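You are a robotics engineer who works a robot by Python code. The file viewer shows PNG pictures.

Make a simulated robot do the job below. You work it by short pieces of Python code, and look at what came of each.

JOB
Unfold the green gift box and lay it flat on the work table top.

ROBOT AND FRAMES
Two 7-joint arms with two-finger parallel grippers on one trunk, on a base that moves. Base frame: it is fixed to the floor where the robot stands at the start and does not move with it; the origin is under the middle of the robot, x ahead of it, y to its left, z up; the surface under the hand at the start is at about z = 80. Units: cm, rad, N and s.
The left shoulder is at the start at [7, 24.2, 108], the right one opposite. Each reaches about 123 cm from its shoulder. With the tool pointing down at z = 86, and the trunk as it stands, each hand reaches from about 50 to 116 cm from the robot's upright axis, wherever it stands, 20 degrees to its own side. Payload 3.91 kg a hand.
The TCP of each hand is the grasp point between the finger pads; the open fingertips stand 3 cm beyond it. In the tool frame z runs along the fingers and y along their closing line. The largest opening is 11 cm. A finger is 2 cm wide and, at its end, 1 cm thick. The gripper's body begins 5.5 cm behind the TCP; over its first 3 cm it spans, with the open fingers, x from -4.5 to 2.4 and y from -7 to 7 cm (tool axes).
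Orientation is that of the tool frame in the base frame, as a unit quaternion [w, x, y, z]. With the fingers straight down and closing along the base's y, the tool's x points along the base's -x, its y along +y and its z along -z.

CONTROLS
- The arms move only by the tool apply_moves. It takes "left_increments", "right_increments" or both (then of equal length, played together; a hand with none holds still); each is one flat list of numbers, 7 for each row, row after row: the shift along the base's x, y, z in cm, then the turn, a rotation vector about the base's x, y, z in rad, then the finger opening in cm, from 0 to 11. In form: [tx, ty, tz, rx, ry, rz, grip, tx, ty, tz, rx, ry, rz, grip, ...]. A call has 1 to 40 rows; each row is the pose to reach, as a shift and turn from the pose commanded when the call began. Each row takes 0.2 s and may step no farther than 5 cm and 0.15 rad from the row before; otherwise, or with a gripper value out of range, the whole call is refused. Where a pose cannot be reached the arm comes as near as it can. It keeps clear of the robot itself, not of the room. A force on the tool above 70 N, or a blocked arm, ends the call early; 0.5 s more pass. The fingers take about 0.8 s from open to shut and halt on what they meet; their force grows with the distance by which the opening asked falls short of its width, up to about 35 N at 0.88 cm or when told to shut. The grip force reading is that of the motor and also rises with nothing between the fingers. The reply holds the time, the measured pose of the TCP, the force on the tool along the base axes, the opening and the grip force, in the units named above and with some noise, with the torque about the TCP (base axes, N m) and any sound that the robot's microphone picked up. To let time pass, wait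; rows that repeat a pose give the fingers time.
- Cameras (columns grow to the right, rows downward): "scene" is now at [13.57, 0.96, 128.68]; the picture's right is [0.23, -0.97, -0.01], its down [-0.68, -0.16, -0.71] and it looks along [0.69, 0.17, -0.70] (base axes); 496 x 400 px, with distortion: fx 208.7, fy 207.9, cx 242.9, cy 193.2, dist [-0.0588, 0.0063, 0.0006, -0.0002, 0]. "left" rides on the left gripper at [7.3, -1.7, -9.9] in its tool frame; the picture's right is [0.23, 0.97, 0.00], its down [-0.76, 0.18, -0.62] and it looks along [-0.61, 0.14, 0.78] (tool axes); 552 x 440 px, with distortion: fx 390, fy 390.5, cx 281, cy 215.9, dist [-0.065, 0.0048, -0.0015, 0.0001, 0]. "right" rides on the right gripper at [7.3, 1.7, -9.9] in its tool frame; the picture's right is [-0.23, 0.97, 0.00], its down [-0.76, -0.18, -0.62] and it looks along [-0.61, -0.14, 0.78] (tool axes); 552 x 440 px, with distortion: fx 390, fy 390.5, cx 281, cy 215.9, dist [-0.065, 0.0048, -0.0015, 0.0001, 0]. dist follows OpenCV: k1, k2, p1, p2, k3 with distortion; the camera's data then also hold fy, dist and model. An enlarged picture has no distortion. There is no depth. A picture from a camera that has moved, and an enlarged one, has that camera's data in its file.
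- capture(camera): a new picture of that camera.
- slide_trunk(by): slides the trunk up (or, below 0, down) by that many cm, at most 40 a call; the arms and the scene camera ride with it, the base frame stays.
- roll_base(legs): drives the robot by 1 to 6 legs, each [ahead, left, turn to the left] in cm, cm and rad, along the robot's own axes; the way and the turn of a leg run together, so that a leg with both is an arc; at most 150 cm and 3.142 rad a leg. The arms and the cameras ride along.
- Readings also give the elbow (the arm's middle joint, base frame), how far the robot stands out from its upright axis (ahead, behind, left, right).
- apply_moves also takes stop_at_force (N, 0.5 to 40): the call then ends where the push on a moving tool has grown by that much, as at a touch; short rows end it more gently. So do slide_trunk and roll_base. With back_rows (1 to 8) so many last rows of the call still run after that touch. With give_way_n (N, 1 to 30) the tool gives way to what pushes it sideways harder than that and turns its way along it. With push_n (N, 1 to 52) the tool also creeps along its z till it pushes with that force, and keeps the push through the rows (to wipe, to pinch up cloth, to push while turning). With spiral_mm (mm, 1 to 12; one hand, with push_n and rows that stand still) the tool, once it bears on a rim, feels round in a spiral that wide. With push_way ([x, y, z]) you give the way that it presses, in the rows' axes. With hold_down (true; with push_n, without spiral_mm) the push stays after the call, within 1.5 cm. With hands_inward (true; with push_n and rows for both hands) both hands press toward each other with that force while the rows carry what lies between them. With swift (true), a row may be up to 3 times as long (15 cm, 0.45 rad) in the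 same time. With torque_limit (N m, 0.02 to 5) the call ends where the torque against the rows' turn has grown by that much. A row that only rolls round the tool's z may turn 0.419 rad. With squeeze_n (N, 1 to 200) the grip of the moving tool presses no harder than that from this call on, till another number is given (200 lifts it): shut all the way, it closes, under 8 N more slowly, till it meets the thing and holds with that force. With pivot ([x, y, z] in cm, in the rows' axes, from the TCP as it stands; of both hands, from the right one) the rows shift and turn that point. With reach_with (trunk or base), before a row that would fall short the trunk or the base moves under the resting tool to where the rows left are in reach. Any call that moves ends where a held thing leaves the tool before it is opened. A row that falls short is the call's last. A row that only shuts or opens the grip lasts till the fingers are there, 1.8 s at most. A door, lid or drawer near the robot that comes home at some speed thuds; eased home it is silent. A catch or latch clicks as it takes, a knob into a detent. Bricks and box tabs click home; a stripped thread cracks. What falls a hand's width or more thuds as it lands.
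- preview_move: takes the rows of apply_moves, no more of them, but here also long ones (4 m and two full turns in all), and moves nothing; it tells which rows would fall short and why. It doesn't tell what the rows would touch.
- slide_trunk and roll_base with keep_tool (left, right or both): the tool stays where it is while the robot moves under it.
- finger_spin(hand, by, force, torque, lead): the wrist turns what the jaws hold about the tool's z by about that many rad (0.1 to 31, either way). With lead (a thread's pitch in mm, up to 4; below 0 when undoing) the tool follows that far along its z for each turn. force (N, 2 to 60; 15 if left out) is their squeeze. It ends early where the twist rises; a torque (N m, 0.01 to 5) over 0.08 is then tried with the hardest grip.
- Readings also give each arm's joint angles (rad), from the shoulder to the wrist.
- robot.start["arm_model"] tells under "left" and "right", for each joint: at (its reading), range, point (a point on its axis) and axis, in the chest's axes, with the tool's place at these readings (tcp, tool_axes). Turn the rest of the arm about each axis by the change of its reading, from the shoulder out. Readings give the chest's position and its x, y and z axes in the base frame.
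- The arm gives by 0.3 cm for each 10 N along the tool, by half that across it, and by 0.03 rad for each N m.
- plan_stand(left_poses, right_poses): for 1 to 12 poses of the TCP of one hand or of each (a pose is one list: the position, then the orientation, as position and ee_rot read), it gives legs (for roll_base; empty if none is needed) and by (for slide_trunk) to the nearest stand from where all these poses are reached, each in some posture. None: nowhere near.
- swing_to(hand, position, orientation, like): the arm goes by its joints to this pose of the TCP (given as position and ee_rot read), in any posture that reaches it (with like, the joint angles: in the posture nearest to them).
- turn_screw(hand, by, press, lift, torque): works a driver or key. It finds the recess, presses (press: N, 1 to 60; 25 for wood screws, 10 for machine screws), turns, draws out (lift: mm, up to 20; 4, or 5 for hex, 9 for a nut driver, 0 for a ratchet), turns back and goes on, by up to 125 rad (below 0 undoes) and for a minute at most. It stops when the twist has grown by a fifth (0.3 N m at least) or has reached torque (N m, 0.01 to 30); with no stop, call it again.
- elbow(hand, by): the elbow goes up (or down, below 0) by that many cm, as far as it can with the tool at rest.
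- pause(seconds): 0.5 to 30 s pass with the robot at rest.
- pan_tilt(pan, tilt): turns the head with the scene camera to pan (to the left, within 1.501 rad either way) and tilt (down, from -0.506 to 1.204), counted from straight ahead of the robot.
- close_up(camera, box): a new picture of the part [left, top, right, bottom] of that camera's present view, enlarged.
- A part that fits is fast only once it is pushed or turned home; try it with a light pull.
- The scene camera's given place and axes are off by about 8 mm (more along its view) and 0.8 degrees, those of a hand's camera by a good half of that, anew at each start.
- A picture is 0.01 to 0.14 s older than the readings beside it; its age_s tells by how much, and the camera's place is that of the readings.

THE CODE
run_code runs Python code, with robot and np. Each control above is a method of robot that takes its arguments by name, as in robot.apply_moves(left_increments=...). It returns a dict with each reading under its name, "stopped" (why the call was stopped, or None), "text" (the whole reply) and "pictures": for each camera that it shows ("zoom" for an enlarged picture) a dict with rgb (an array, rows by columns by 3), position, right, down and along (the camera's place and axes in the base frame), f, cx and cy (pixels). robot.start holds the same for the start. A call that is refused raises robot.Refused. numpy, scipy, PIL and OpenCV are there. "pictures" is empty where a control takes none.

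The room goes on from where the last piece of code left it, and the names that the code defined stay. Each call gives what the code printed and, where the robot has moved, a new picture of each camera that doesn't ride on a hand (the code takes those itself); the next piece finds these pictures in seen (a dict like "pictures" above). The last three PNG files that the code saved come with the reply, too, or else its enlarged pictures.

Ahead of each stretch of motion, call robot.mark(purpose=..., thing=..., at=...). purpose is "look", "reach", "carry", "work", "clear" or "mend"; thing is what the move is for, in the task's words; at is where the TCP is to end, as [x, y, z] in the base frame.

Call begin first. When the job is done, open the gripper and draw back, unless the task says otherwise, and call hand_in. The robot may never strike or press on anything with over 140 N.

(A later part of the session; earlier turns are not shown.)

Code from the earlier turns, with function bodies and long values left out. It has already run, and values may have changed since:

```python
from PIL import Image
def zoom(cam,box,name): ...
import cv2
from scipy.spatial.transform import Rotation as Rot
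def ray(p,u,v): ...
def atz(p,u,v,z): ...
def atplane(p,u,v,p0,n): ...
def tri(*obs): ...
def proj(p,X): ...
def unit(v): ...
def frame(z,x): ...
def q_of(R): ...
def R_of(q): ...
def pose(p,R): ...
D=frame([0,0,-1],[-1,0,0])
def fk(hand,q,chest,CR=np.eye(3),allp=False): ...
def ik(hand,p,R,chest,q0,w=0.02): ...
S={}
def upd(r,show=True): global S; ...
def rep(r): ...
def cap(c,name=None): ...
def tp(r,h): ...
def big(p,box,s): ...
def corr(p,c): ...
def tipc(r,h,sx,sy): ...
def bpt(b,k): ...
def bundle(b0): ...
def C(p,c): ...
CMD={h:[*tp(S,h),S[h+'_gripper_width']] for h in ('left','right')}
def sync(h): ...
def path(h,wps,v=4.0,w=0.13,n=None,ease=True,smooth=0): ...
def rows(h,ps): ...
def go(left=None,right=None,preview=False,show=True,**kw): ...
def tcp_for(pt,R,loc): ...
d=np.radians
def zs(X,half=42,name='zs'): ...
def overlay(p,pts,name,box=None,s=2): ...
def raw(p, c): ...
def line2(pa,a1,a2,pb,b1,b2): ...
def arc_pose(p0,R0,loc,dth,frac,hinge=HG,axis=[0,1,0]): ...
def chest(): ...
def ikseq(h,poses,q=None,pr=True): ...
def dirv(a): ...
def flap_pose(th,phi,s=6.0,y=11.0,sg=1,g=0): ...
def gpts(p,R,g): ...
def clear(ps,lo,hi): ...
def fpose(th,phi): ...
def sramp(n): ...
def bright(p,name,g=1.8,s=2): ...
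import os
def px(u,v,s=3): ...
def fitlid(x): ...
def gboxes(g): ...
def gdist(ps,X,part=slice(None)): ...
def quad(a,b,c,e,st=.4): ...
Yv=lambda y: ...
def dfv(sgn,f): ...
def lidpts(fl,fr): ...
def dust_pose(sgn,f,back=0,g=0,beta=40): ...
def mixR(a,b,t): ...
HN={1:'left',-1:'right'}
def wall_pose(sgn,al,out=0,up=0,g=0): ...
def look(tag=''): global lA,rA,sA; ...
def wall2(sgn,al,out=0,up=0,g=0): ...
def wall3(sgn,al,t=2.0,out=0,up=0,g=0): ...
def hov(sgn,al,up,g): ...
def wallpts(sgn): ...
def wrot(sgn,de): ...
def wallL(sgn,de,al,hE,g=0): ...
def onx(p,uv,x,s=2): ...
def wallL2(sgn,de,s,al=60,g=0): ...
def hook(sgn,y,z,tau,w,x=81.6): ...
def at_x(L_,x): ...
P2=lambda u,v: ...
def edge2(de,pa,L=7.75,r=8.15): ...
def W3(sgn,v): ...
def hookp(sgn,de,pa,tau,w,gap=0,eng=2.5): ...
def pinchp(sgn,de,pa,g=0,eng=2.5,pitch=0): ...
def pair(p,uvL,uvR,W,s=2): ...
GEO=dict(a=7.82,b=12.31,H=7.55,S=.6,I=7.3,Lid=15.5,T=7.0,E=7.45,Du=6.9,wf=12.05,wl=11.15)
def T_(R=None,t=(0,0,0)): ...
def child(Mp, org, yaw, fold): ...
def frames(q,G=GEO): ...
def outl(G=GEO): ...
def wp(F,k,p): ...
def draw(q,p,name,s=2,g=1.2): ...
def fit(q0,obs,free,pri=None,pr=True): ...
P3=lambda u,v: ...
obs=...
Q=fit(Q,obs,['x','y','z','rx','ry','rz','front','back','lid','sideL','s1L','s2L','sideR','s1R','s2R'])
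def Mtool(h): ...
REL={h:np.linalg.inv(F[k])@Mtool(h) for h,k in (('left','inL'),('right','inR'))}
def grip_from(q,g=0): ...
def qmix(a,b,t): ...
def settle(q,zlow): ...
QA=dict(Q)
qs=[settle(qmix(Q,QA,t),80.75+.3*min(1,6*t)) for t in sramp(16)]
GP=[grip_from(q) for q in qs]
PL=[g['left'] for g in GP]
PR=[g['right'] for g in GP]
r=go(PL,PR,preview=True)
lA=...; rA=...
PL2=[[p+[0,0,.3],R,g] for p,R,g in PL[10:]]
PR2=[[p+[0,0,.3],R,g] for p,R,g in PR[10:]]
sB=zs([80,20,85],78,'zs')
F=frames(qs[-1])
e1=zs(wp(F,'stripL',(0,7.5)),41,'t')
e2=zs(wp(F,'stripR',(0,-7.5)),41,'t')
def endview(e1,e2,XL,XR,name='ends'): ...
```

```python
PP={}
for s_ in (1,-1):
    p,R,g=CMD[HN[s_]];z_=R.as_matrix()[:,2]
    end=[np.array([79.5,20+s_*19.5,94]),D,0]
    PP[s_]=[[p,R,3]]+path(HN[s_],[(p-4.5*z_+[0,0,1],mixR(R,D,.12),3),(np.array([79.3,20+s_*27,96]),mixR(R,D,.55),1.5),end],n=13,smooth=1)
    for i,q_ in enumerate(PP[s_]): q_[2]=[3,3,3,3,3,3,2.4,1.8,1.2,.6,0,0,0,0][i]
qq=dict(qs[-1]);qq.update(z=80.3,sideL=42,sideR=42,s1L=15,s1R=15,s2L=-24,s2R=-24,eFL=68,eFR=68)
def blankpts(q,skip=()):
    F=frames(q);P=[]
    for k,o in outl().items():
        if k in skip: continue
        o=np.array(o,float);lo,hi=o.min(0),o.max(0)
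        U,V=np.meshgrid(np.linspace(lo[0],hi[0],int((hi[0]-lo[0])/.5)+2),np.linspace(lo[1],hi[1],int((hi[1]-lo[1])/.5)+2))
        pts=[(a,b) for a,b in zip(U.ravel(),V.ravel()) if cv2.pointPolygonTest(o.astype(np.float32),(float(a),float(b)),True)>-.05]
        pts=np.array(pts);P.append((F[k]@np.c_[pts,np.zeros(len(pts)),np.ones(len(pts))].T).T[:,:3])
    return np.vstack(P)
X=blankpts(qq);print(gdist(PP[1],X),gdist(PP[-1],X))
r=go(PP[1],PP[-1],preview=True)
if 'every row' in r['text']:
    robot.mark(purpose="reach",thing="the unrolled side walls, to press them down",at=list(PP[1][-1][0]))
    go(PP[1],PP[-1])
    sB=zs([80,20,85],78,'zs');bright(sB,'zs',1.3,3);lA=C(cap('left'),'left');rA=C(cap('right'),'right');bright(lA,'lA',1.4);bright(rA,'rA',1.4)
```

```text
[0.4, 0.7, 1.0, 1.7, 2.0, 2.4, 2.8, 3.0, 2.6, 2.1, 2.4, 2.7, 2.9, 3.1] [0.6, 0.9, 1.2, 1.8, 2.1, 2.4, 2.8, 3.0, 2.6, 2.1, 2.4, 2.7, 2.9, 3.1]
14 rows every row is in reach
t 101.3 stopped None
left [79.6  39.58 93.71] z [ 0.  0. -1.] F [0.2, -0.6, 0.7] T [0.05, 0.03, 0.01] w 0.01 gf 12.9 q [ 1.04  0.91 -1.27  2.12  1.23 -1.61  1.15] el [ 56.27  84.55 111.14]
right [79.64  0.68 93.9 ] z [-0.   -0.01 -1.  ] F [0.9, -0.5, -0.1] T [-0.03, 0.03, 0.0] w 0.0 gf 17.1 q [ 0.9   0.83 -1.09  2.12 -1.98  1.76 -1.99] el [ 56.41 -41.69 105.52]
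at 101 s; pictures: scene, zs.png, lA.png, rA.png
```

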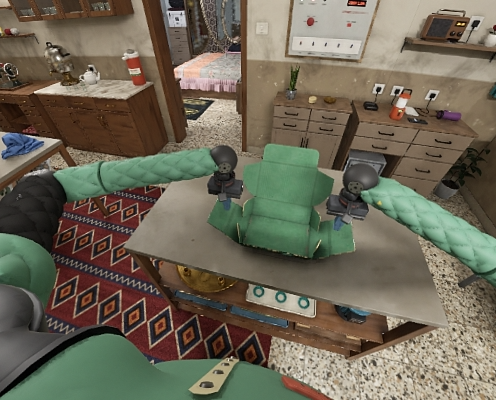

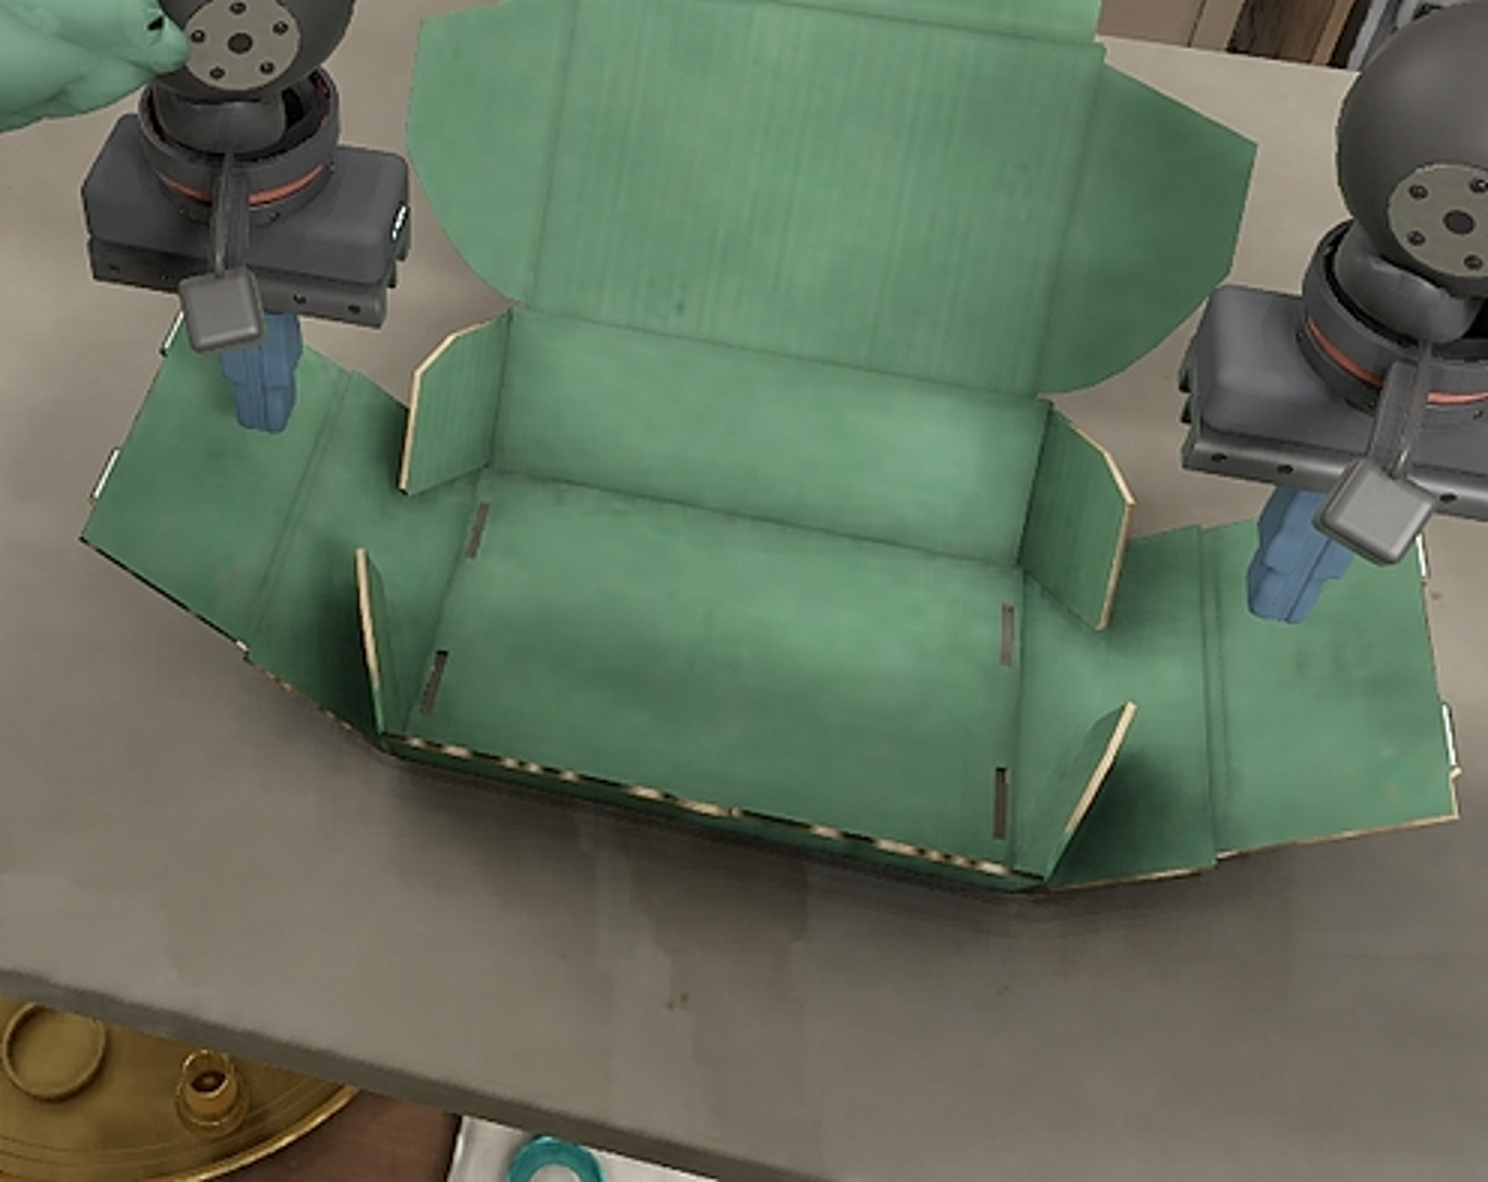

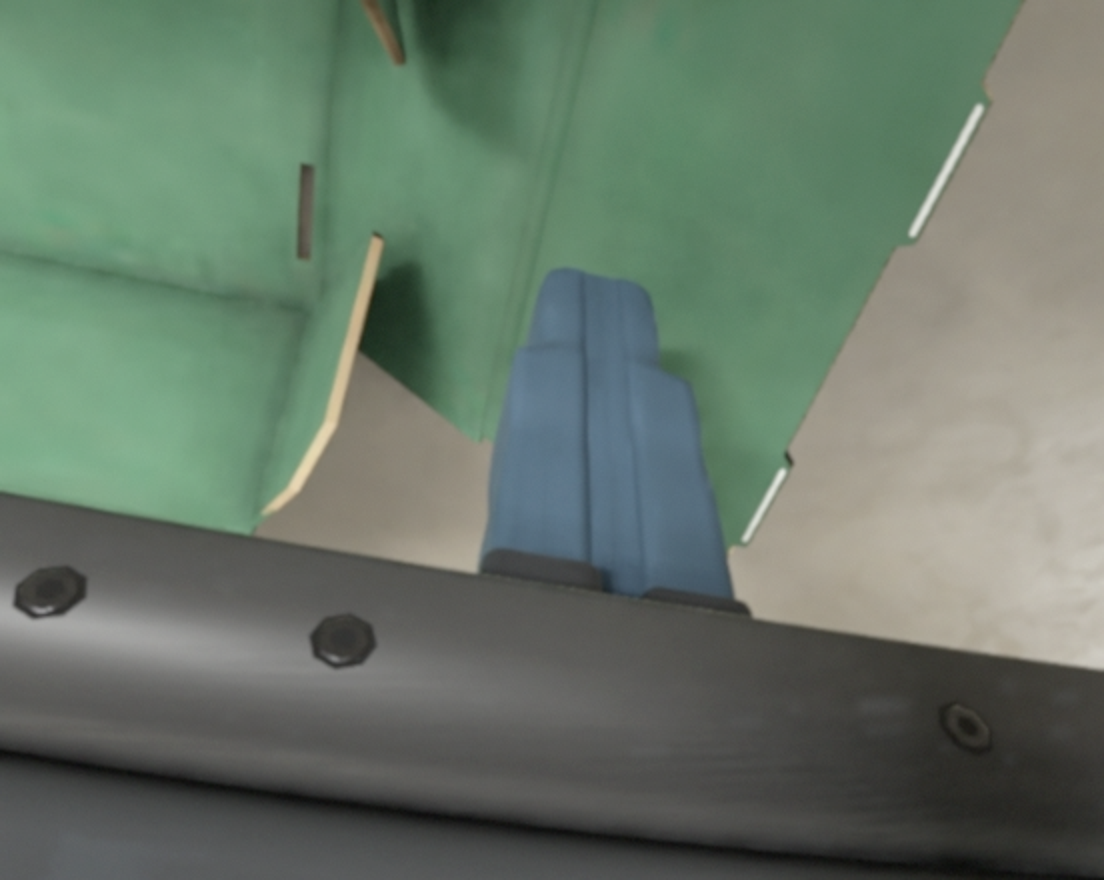

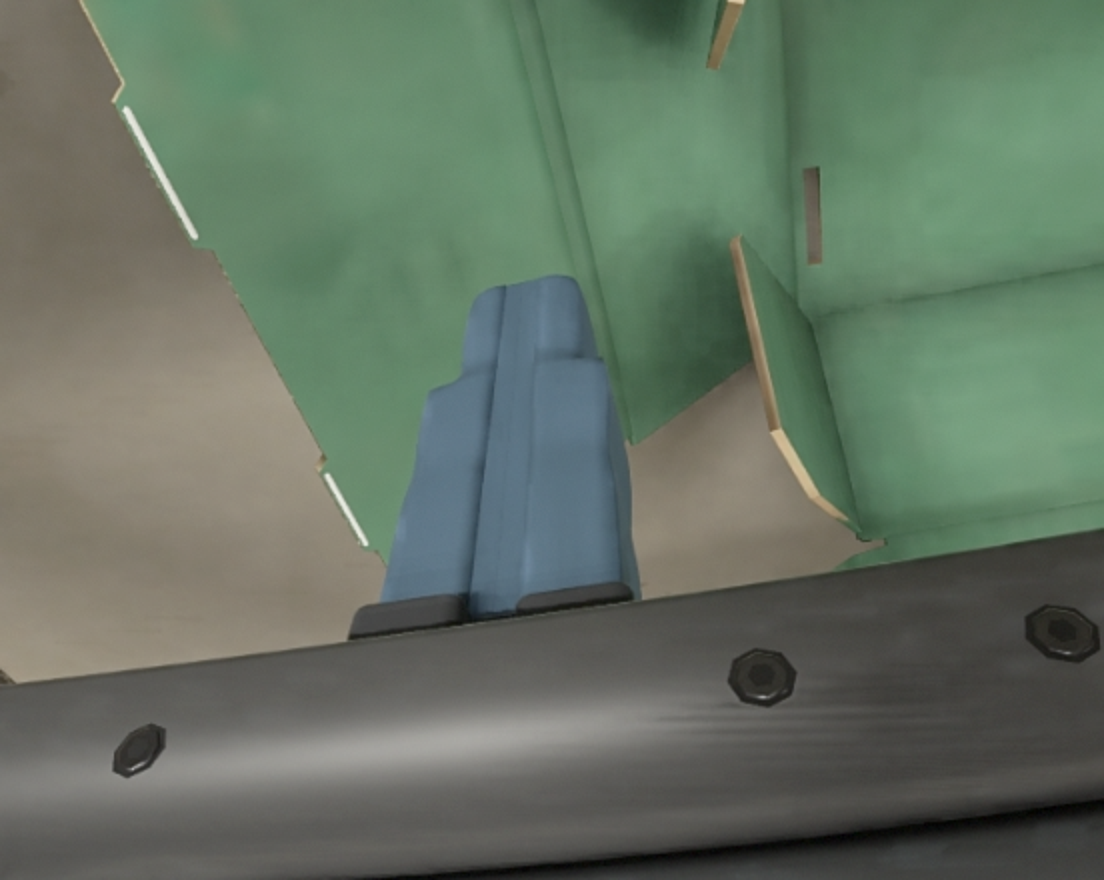

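```python
tz=.13
obs=[(sB,P3(248,659),'sideL',(7.55,7.96)),(sB,P3(1214,869),'sideR',(7.55,-7.96)),
 (sB,P3(353,372),'sideL',(7.55,-7.96,tz)),(sB,P3(1199,526),'sideR',(7.55,7.96,tz)),
 (sB,P3(238,644),'inL',(0,7.5)),(sB,P3(1228,854),'inR',(0,-7.5)),(sB,P3(81,540),'inL',(7.3,7.5)),(sB,P3(1458,818),'inR',(7.3,-7.5)),
 (sB,P3(384,735),'front',(7.55,-12.05)),(sB,P3(1043,877),'front',(7.55,12.05)),(sB,P3(513,309),'back',(7.55,12.05)),(sB,P3(1050,400),'back',(7.55,-12.05)),
 (sB,P3(1104,45),'lid',(15.5,-11.2)),(sB,P3(490,466),'base',(7.7,11.95,tz)),(sB,P3(1018,564),'base',(7.7,-11.95,tz)),(sB,P3(1020,893),'base',(-7.9,-12.3)),(sB,P3(392,756),'base',(-7.9,12.3)),
 (lA,P2(305,312),'base',(7.7,11.95,tz)),(rA,P2(815,318),'base',(7.7,-11.95,tz)),(rA,P2(863,540),'back',(7.55,-12.05)),
 (lA,P2(480,442),'sideL',(7.55,-7.96,tz)),(rA,P2(634,444),'sideR',(7.55,7.96,tz)),
 (lA,P2(984,82),'inL',(7.3,5.9,tz)),(rA,P2(124,82),'inR',(7.3,-5.9,tz)),(lA,P2(894,247),'inL',(7.3,2.5,tz)),(rA,P2(214,251),'inR',(7.3,-2.5,tz)),(lA,P2(785,450),'inL',(7.3,-2.5,tz)),(rA,P2(325,454),'inR',(7.3,2.5,tz)),
 (sB,P3(403,491),'eBL',(7.45,-.5)),(sB,P3(1101,629),'eBR',(7.45,.5)),(lA,P2(377,236),'eBL',(7.45,-.5)),(rA,P2(737,238),'eBR',(7.45,.5)),
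 (sB,P3(360,550),'eFL',(7.45,.5)),(sB,P3(1130,704),'eFR',(7.45,-.5)),(lA,P2(400,64),'eFL',(7.45,.5)),(rA,P2(714,68),'eFR',(7.45,-.5))]
qq['s2L']=qq['s2R']=-15
Q=fit(qq,obs,['x','y','z','rx','ry','rz','front','back','lid','sideL','s1L','s2L','sideR','s1R','s2R','eFL','eFR','eBL','eBR'])
draw(Q,sB,'m1',3);F=frames(Q)
for nm,a,p,b in [('eBL far bottom',(403,491),lA,(377,236)),('eBL far top',(417,373),lA,(329,428)),('eBL top',(452,334),lA,(292,494)),('eBR far top',(1130,501),rA,(776,431)),('eBR top',(1106,451),rA,(814,499))]:
    X,e=tri((sB,*P3(*a)),(p,*P2(*b)));print(nm,X,e,(np.linalg.inv(F[nm[:3]])@np.r_[X,1])[:3])
e1=zs(wp(F,'stripL',(0,7.5)),41,'t');e2=zs(wp(F,'stripR',(0,-7.5)),41,'t');os.remove('t.png');endview(e1,e2,wp(F,'stripL',(0,7.5)),wp(F,'stripR',(0,-7.5)))
```

```text
{'x': 79.5, 'y': 19.9, 'z': 80.8, 'rx': 0.0, 'ry': 1.3, 'rz': -0.3, 'front': 60.0, 'back': 59.0, 'lid': -7.6, 'tuck': np.float64(4.2), 'dustL': np.float64(-2.3), 'dustR': np.float64(-5.9), 'sideL': 35.5, 's1L': -12.2, 's2L': 12.1, 'sideR': 35.6, 's1R': 1.7, 's2R': -1.3, 'eFL': 68.2, 'eFR': 67.3, 'eBL': 69.8, 'eBR': 70.0}
res mm [2.3 3.5 1.2 1.  2.6 3.9 0.9 2.1 2.6 3.4 1.  3.7 0.2 0.1 2.  3.  4.  1.3 1.  1.2 1.1 0.7 2.  2.4 1.6 2.2 0.9 1.7 0.6 2.1 1.6 1.7 8.6 8.8 1.5 0.7]
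eBL far bottom [81.96 34.55 84.62] [0.09, 0.09] [ 7.2  -0.43 -0.09]
eBL far top [84.56 34.6  89.4 ] [0.08, 0.08] [ 7.55 -5.85 -0.03]
eBL top [87.22 33.71 89.23] [0.02, 0.02] [ 5.05 -7.13 -0.02]
eBR far top [85.25  5.22 88.39] [0.1, 0.1] [ 6.39  5.44 -0.49]
eBR top [87.96  6.1  88.2 ] [0.06, 0.06] [ 3.85  6.73 -0.46]
at 101 s; pictures: m1.png, ends.png
```

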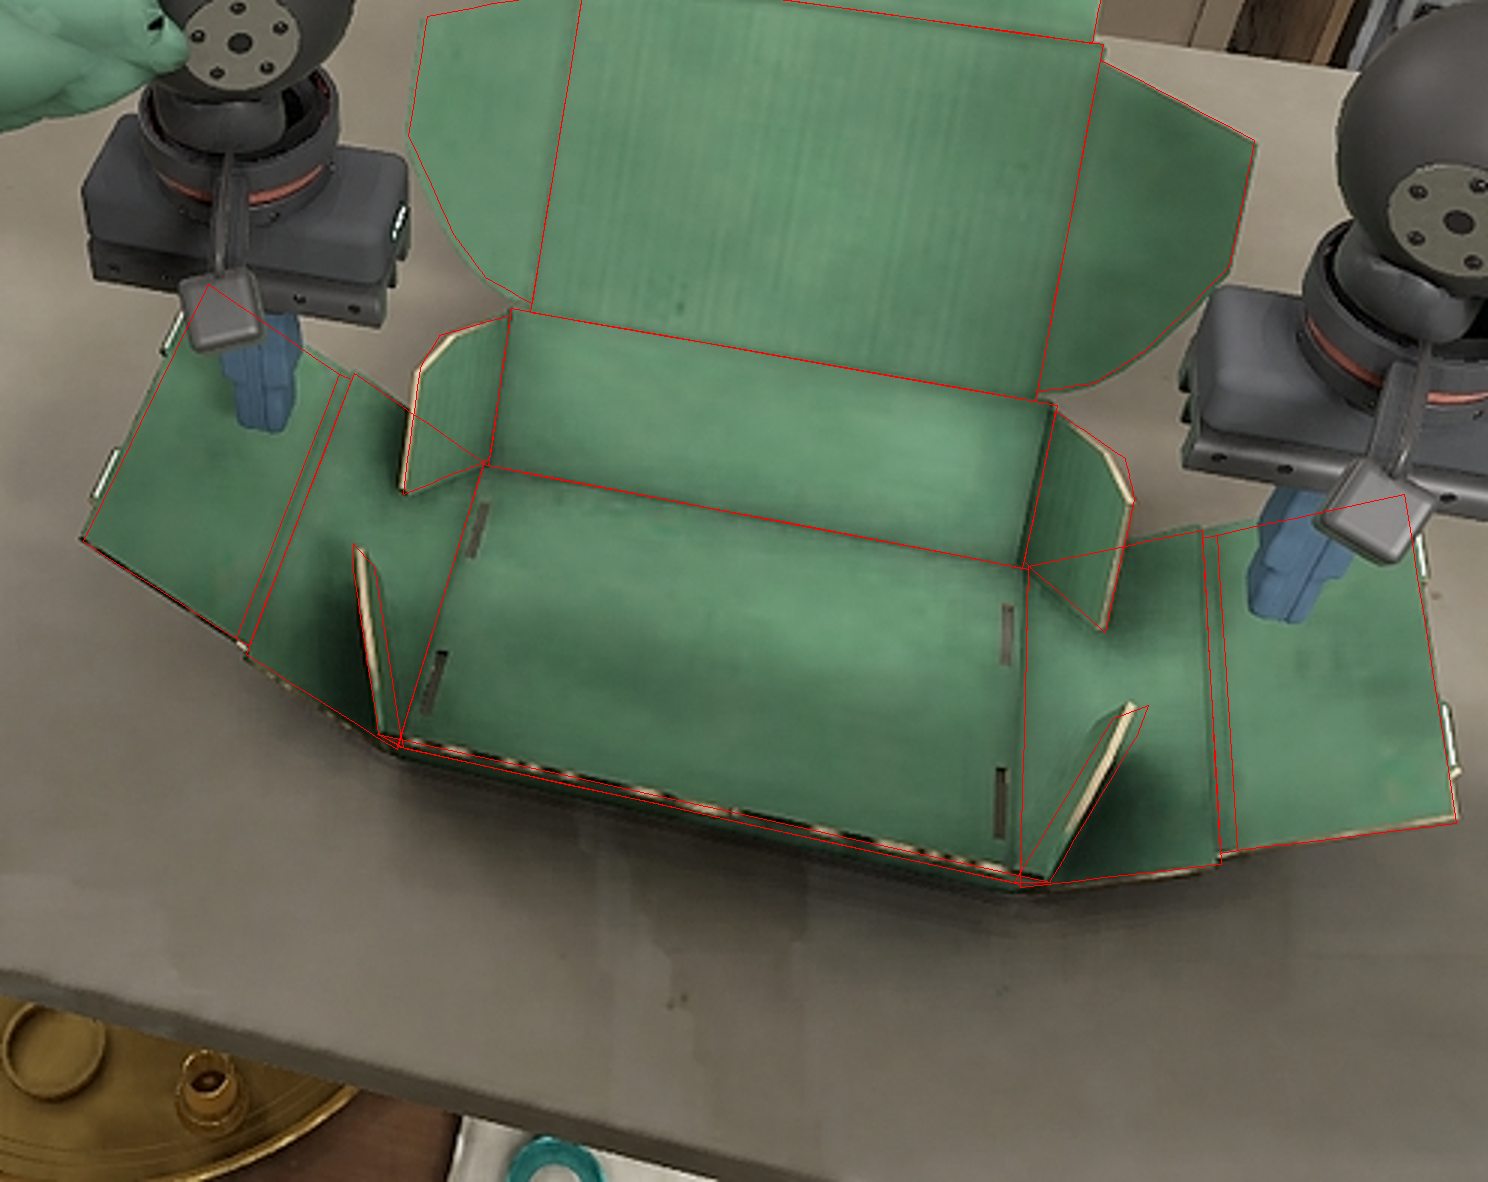

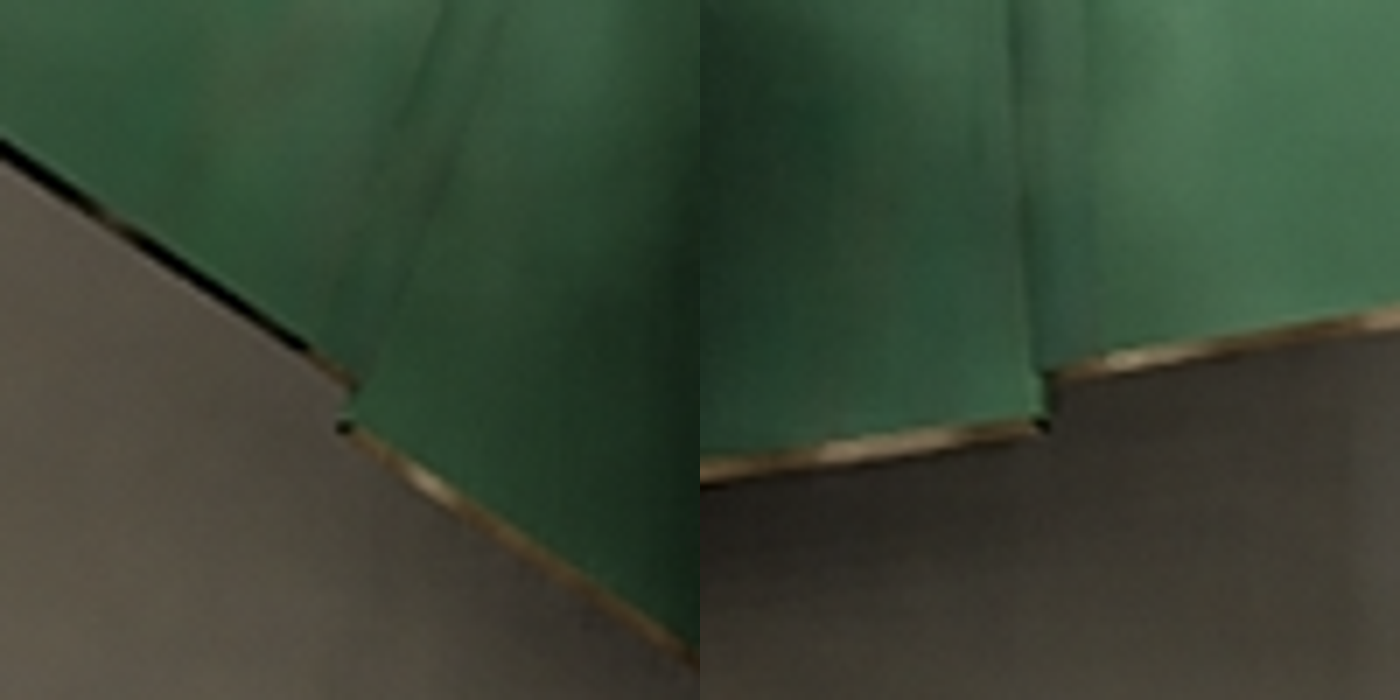

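```python
def side_tip(sgn,a):
    return [np.array([79.6,Q['y']+sgn*(12.31+7.85*np.cos(d(a))),80.7+(7.85+1/np.cos(d(a)))*np.sin(d(a))+.14/np.cos(d(a))+3]),D,0]
As=[38,33,26,19,12,6,2.5,1]
PP={s_:[[.5*(CMD[HN[s_]][0]+side_tip(s_,38)[0]),D,0]]+[side_tip(s_,a) for a in As] for s_ in (1,-1)}
X=blankpts(Q,skip=('sideL','sideR','stripL','stripR','inL','inR'));print(gdist(PP[1],X),gdist(PP[-1],X),PP[1][-1][0])
robot.mark(purpose="work",thing="press both side walls flat",at=list(PP[1][-1][0]))
go(PP[1],PP[-1])
go(path('left',[(None,None,0)],n=6),path('right',[(None,None,0)],n=6),push_n=18,push_way=[0,0,-1])
print([l for l in S['text'].split('\n') if 'mean' in l])
sB=zs([80,20,83],78,'zs');bright(sB,'zs',1.3,3);lA=C(cap('left'),'left');rA=C(cap('right'),'right');bright(lA,'lA',1.4);bright(rA,'rA',1.4)
```

```text
[4.2, 3.2, 3.4, 3.7, 3.6, 2.8, 2.3, 2.0, 1.9] [4.2, 3.2, 3.3, 3.6, 3.7, 2.9, 2.5, 2.2, 2.1] [79.6  40.1  83.99]
t 103.6 stopped None
left [79.66 40.08 83.82] z [ 0.  0. -1.] F [0.5, -0.7, -0.3] T [-0.01, 0.01, 0.0] w 0.01 gf 13.0 q [ 0.94  0.89 -1.34  2.03  1.11 -1.49  1.11] el [ 54.69  84.06 107.67]
right [79.67 -0.12 83.86] z [-0.   -0.01 -1.  ] F [-0.1, 0.4, 0.2] T [-0.03, -0.02, -0.02] w 0.0 gf 17.3 q [ 0.8   0.83 -1.16  2.04 -2.1   1.63 -2.05] el [ 53.78 -41.75 102.34]
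t 105.1 stopped None
left [79.77 40.14 83.28] z [ 0.  0. -1.] F [-2.6, -0.9, 19.9] T [0.0, 0.12, 0.0] w 0.01 gf 13.4 q [ 0.93  0.89 -1.34  2.02  1.1  -1.49  1.1 ] el [ 54.7   83.77 107.32]
right [79.66 -0.07 83.24] z [-0.   -0.01 -1.  ] F [-2.3, -0.7, 17.9] T [-0.06, 0.1, 0.01] w 0.0 gf 16.7 q [ 0.8   0.82 -1.17  2.02 -2.11  1.62 -2.05] el [ 53.97 -41.51 102.22]
['left_mean force: [-0.97, -0.41, 14.91]', 'right_mean force: [-1.04, -0.65, 14.04]']
at 105 s; pictures: scene, zs.png, lA.png, rA.png
```

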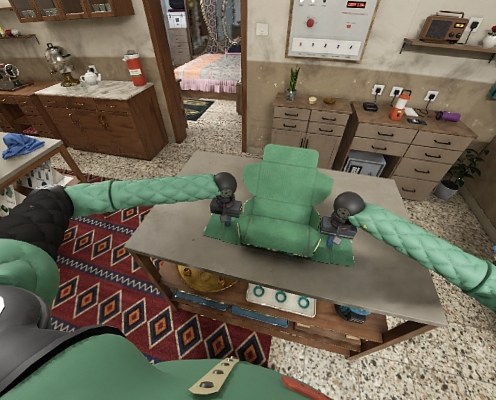

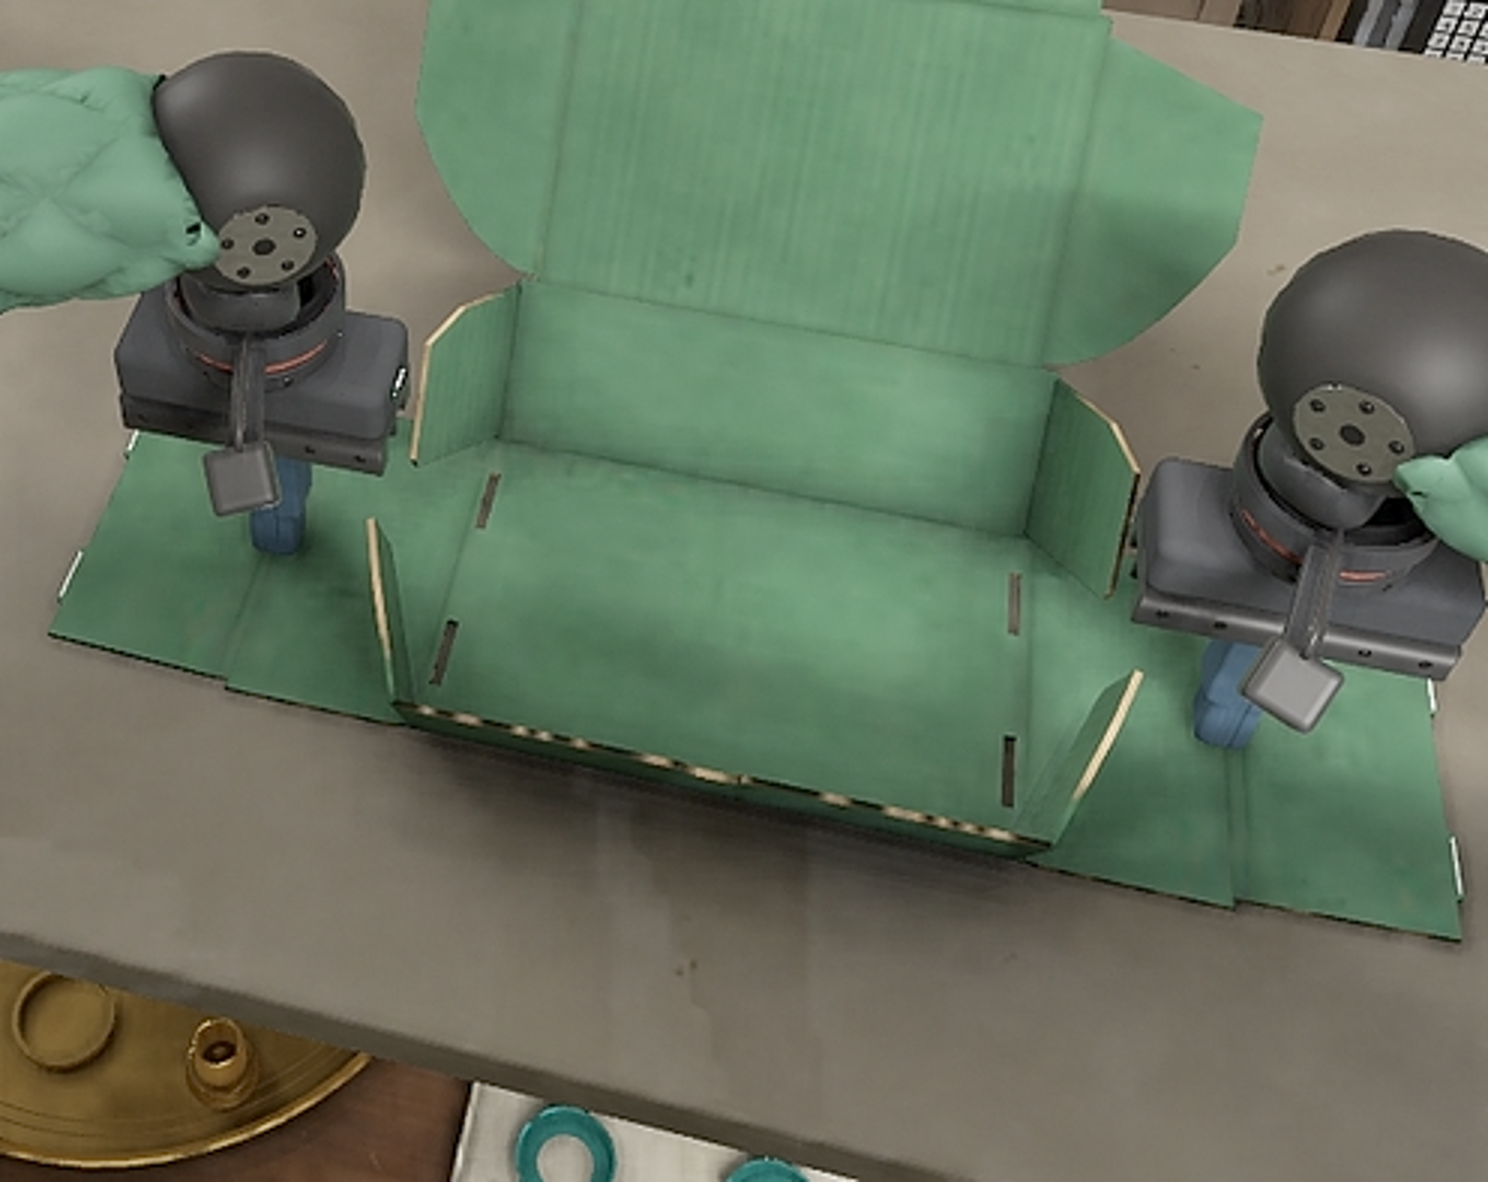

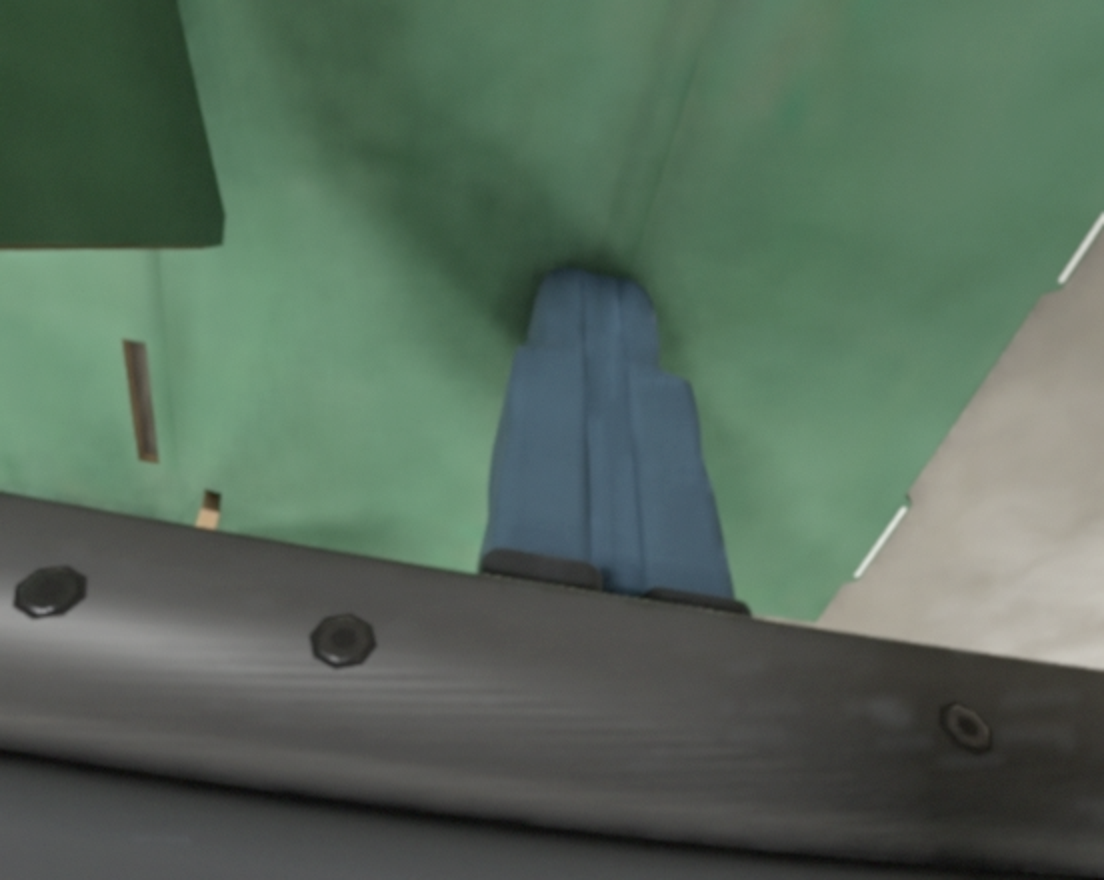

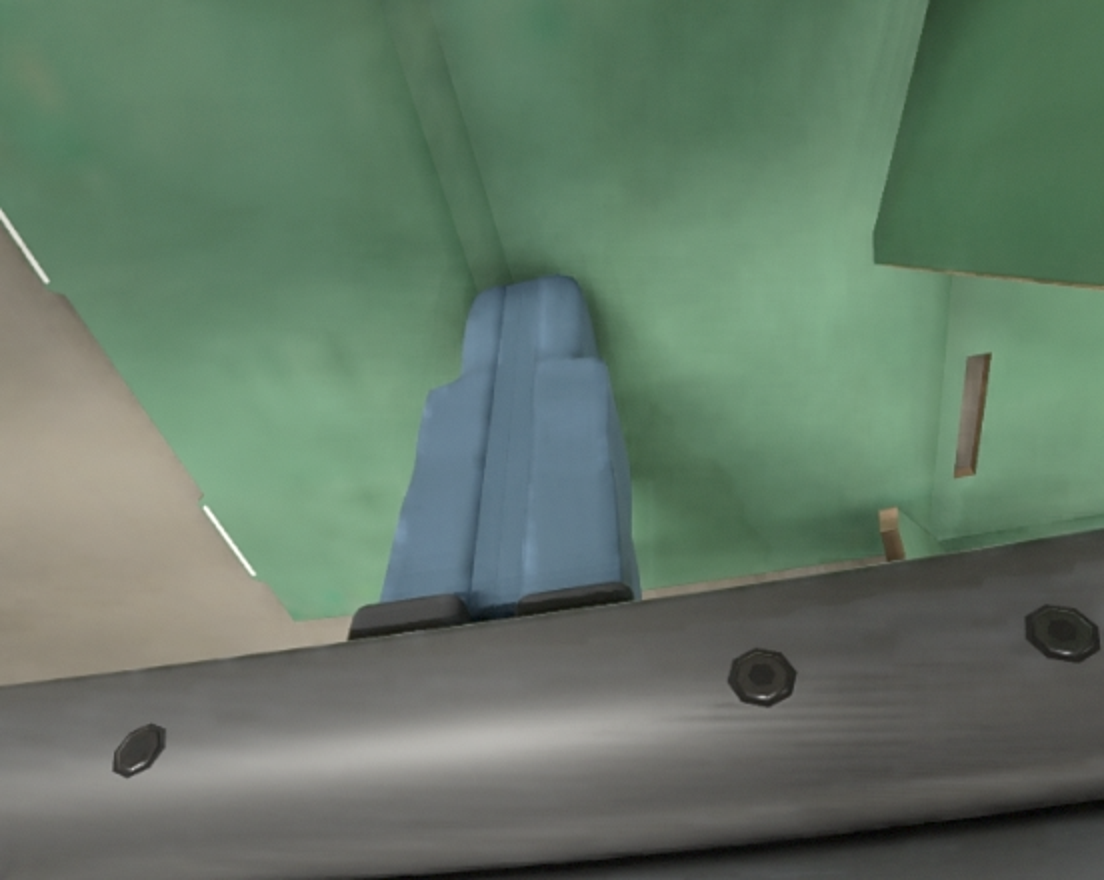

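```python
for nm,uv in dict(inLF=(48,633),sLF=(226,686),sRF=(1235,907),inRF=(1461,939),bL=(502,437),bR=(1026,537)).items(): print(nm,atz(sB,*P3(*uv),80.27))
print('L',[atz(lA,*P2(*uv),80.27) for uv in [(1043,295),(909,494),(817,621)]]);print('R',[atz(rA,*P2(*uv),80.27) for uv in [(65,295),(202,496),(294,619)]])
def outl(G=GEO):
    rc=lambda x0,x1,w:[(x0,-w),(x1,-w),(x1,w),(x0,w)]
    O={'base':rc(-G['a'],G['a'],G['b']),'front':rc(0,G['H'],G['wf']),'back':rc(0,G['H'],G['wf']),'lid':rc(0,G['Lid'],G['wl']),'tuck':[(0,-10.7),(5,-10.7),(G['T'],-8.9),(G['T'],8.9),(5,10.7),(0,10.7)]}
    for n,s in (('L',1),('R',-1)):
        O['dust'+n]=[(0,-s*.4),(2.3,-s*1.2),(4.1,-s*2.9),(G['Du'],-s*7.05),(G['Du'],-s*12.5),(0,-s*14.85)]
        O['side'+n]=rc(0,G['H'],7.96);O['strip'+n]=rc(0,G['S'],7.5);O['in'+n]=rc(0,G['I'],7.5)
        for k,sg in (('eB',-s),('eF',s)): O[k+n]=[(0,sg*.3),(G['E'],sg*.5),(G['E'],sg*5.7),(5,sg*7.1),(0,sg*7.25)]
    return O
obs=[(sB,P3(226,686),'sideL',(7.55,7.96,tz)),(sB,P3(1235,907),'sideR',(7.55,-7.96,tz)),(sB,P3(48,633),'inL',(7.3,7.5,tz)),(sB,P3(1461,939),'inR',(7.3,-7.5,tz)),
 (sB,P3(398,705),'front',(7.55,-12.05)),(sB,P3(1050,846),'front',(7.55,12.05)),(sB,P3(522,281),'back',(7.55,12.05)),(sB,P3(1060,371),'back',(7.55,-12.05)),
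 (sB,P3(1112,17),'lid',(15.5,-11.2)),(sB,P3(502,437),'base',(7.7,11.95,tz)),(sB,P3(1026,537),'base',(7.7,-11.95,tz)),
 (lA,P2(817,621),'inL',(7.3,-7.5,tz)),(rA,P2(294,619),'inR',(7.3,7.5,tz)),
 (sB,P3(414,461),'eBL',(7.35,-.5)),(sB,P3(1111,596),'eBR',(7.35,.5)),(lA,P2(211,500),'eBL',(7.35,-.5)),(rA,P2(888,519),'eBR',(7.35,.5)),
 (sB,P3(371,520),'eFL',(7.45,5.7)),(sB,P3(1138,673),'eFR',(7.45,-5.7)),(lA,P2(222,245),'eFL',(7.45,.6)),(rA,P2(876,264),'eFR',(7.45,-.6))]
Q.update(z=80.14,rx=0,ry=0,sideL=0,sideR=0,s1L=0,s1R=0,s2L=0,s2R=0)
Q=fit(Q,obs,['x','y','rz','front','back','lid','eFL','eFR','eBL','eBR'])
draw(Q,sB,'m1',3)
def ear_pose(q,k,fold,s=4.0,a=7.6,beta=0,back=0,g=0,sx=-1):
    q=dict(q);q[k]=fold;M=frames(q)[k];sg={'eFL':1,'eFR':-1,'eBL':-1,'eBR':1}[k]
    e=M[:3,0];up=M[:3,1]*sg;b=d(beta)
    z=-np.cos(b)*up-np.sin(b)*e;x=sx*(np.cos(b)*e-np.sin(b)*up)
    return [M[:3,3]+s*e+a*up-back*z,frame(z,x),g]
for h,k in (('left','eFL'),('right','eFR')):
    seq=[ear_pose(Q,k,Q[k],back=4.5)]+[ear_pose(Q,k,f) for f in (68,40,10,-20)]
    ikseq(h,seq)
```

```text
inLF [72.41 48.39 80.27]
sLF [71.73 40.15 80.27]
sRF [71.67 -0.16 80.27]
inRF [72.38 -8.3  80.27]
bL [87.74 31.85 80.27]
bR [87.64  7.95 80.27]
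L [array([77.13, 48.15, 80.27]), array([82.34, 48.22, 80.27]), array([87.06, 48.18, 80.27])]
R [array([77.08, -8.3 , 80.27]), array([82.25, -8.34, 80.27]), array([86.72, -8.23, 80.27])]
{'x': 79.7, 'y': 19.9, 'z': 80.1, 'rx': 0, 'ry': 0, 'rz': -0.1, 'front': 63.5, 'back': 57.1, 'lid': -1.6, 'tuck': np.float64(4.2), 'dustL': np.float64(-2.3), 'dustR': np.float64(-5.9), 'sideL': 0, 's1L': 0, 's2L': 0, 'sideR': 0, 's1R': 0, 's2R': 0, 'eFL': 68.9, 'eFR': 68.6, 'eBL': 69.6, 'eBR': 68.8}
res mm [3.8 3.2 6.8 5.7 2.1 1.9 2.  3.8 3.  2.2 1.9 6.  6.4 1.3 0.8 0.9 1.7 0.5 1.7 1.4 1.7]
[69.87 33.43 92.63] [ 0.82  0.85 -1.27  2.44  0.58 -1.67  1.77] 0.0 0.0 el [ 52.77  82.33 103.22] wr [ 61.39  33.45 109.63]
[71.86 33.48 88.6 ] [ 0.79  0.85 -1.29  2.36  0.53 -1.6   1.75] 0.0 0.0 el [ 52.03  82.12 102.09] wr [ 63.37  33.5  105.6 ]
[70.85 35.05 88.09] [ 0.66  0.86 -1.17  2.38  0.49 -1.61  2.17] 0.0 0.0 el [48.28 82.76 99.46] wr [ 62.36  35.06 105.09]
[69.17 35.92 87.25] [ 0.5   0.85 -1.04  2.4   0.43 -1.64  2.62] 0.0 0.0 el [44.06 82.42 96.01] wr [ 60.68  35.94 104.25]
[67.32 35.75 86.33] [ 0.26  0.74 -0.81  2.42  0.32 -1.7   2.97] 0.0 0.0 el [37.27 78.58 88.98] wr [ 58.84  35.76 103.33]
[69.83  6.43 92.63] [ 0.67  0.8  -1.11  2.43 -2.61  1.74 -1.46] 0.0 0.0 el [ 50.33 -41.02  98.12] wr [ 61.35   6.43 109.64]
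[71.82  6.38 88.6 ] [ 0.64  0.8  -1.13  2.36 -2.66  1.66 -1.48] 0.0 0.0 el [ 49.4  -40.97  97.27] wr [ 63.34   6.39 105.6 ]
[70.8   4.82 88.09] [ 0.5   0.79 -0.99  2.38 -2.71  1.68 -1.08] 0.0 0.0 el [ 45.11 -40.9   94.17] wr [ 62.32   4.82 105.09]
[69.12  3.95 87.25] [ 0.33  0.75 -0.84  2.4  -2.78  1.71 -0.67] 0.0 0.0 el [ 39.95 -39.37  90.06] wr [ 60.63   3.95 104.25]
[67.27  4.13 86.33] [ 0.26  0.73 -0.81  2.42 -2.83  1.72 -0.17] 0.0 0.0 el [ 37.38 -38.58  88.41] wr [ 58.79   4.14 103.33]
at 105 s; pictures: m1.png
```

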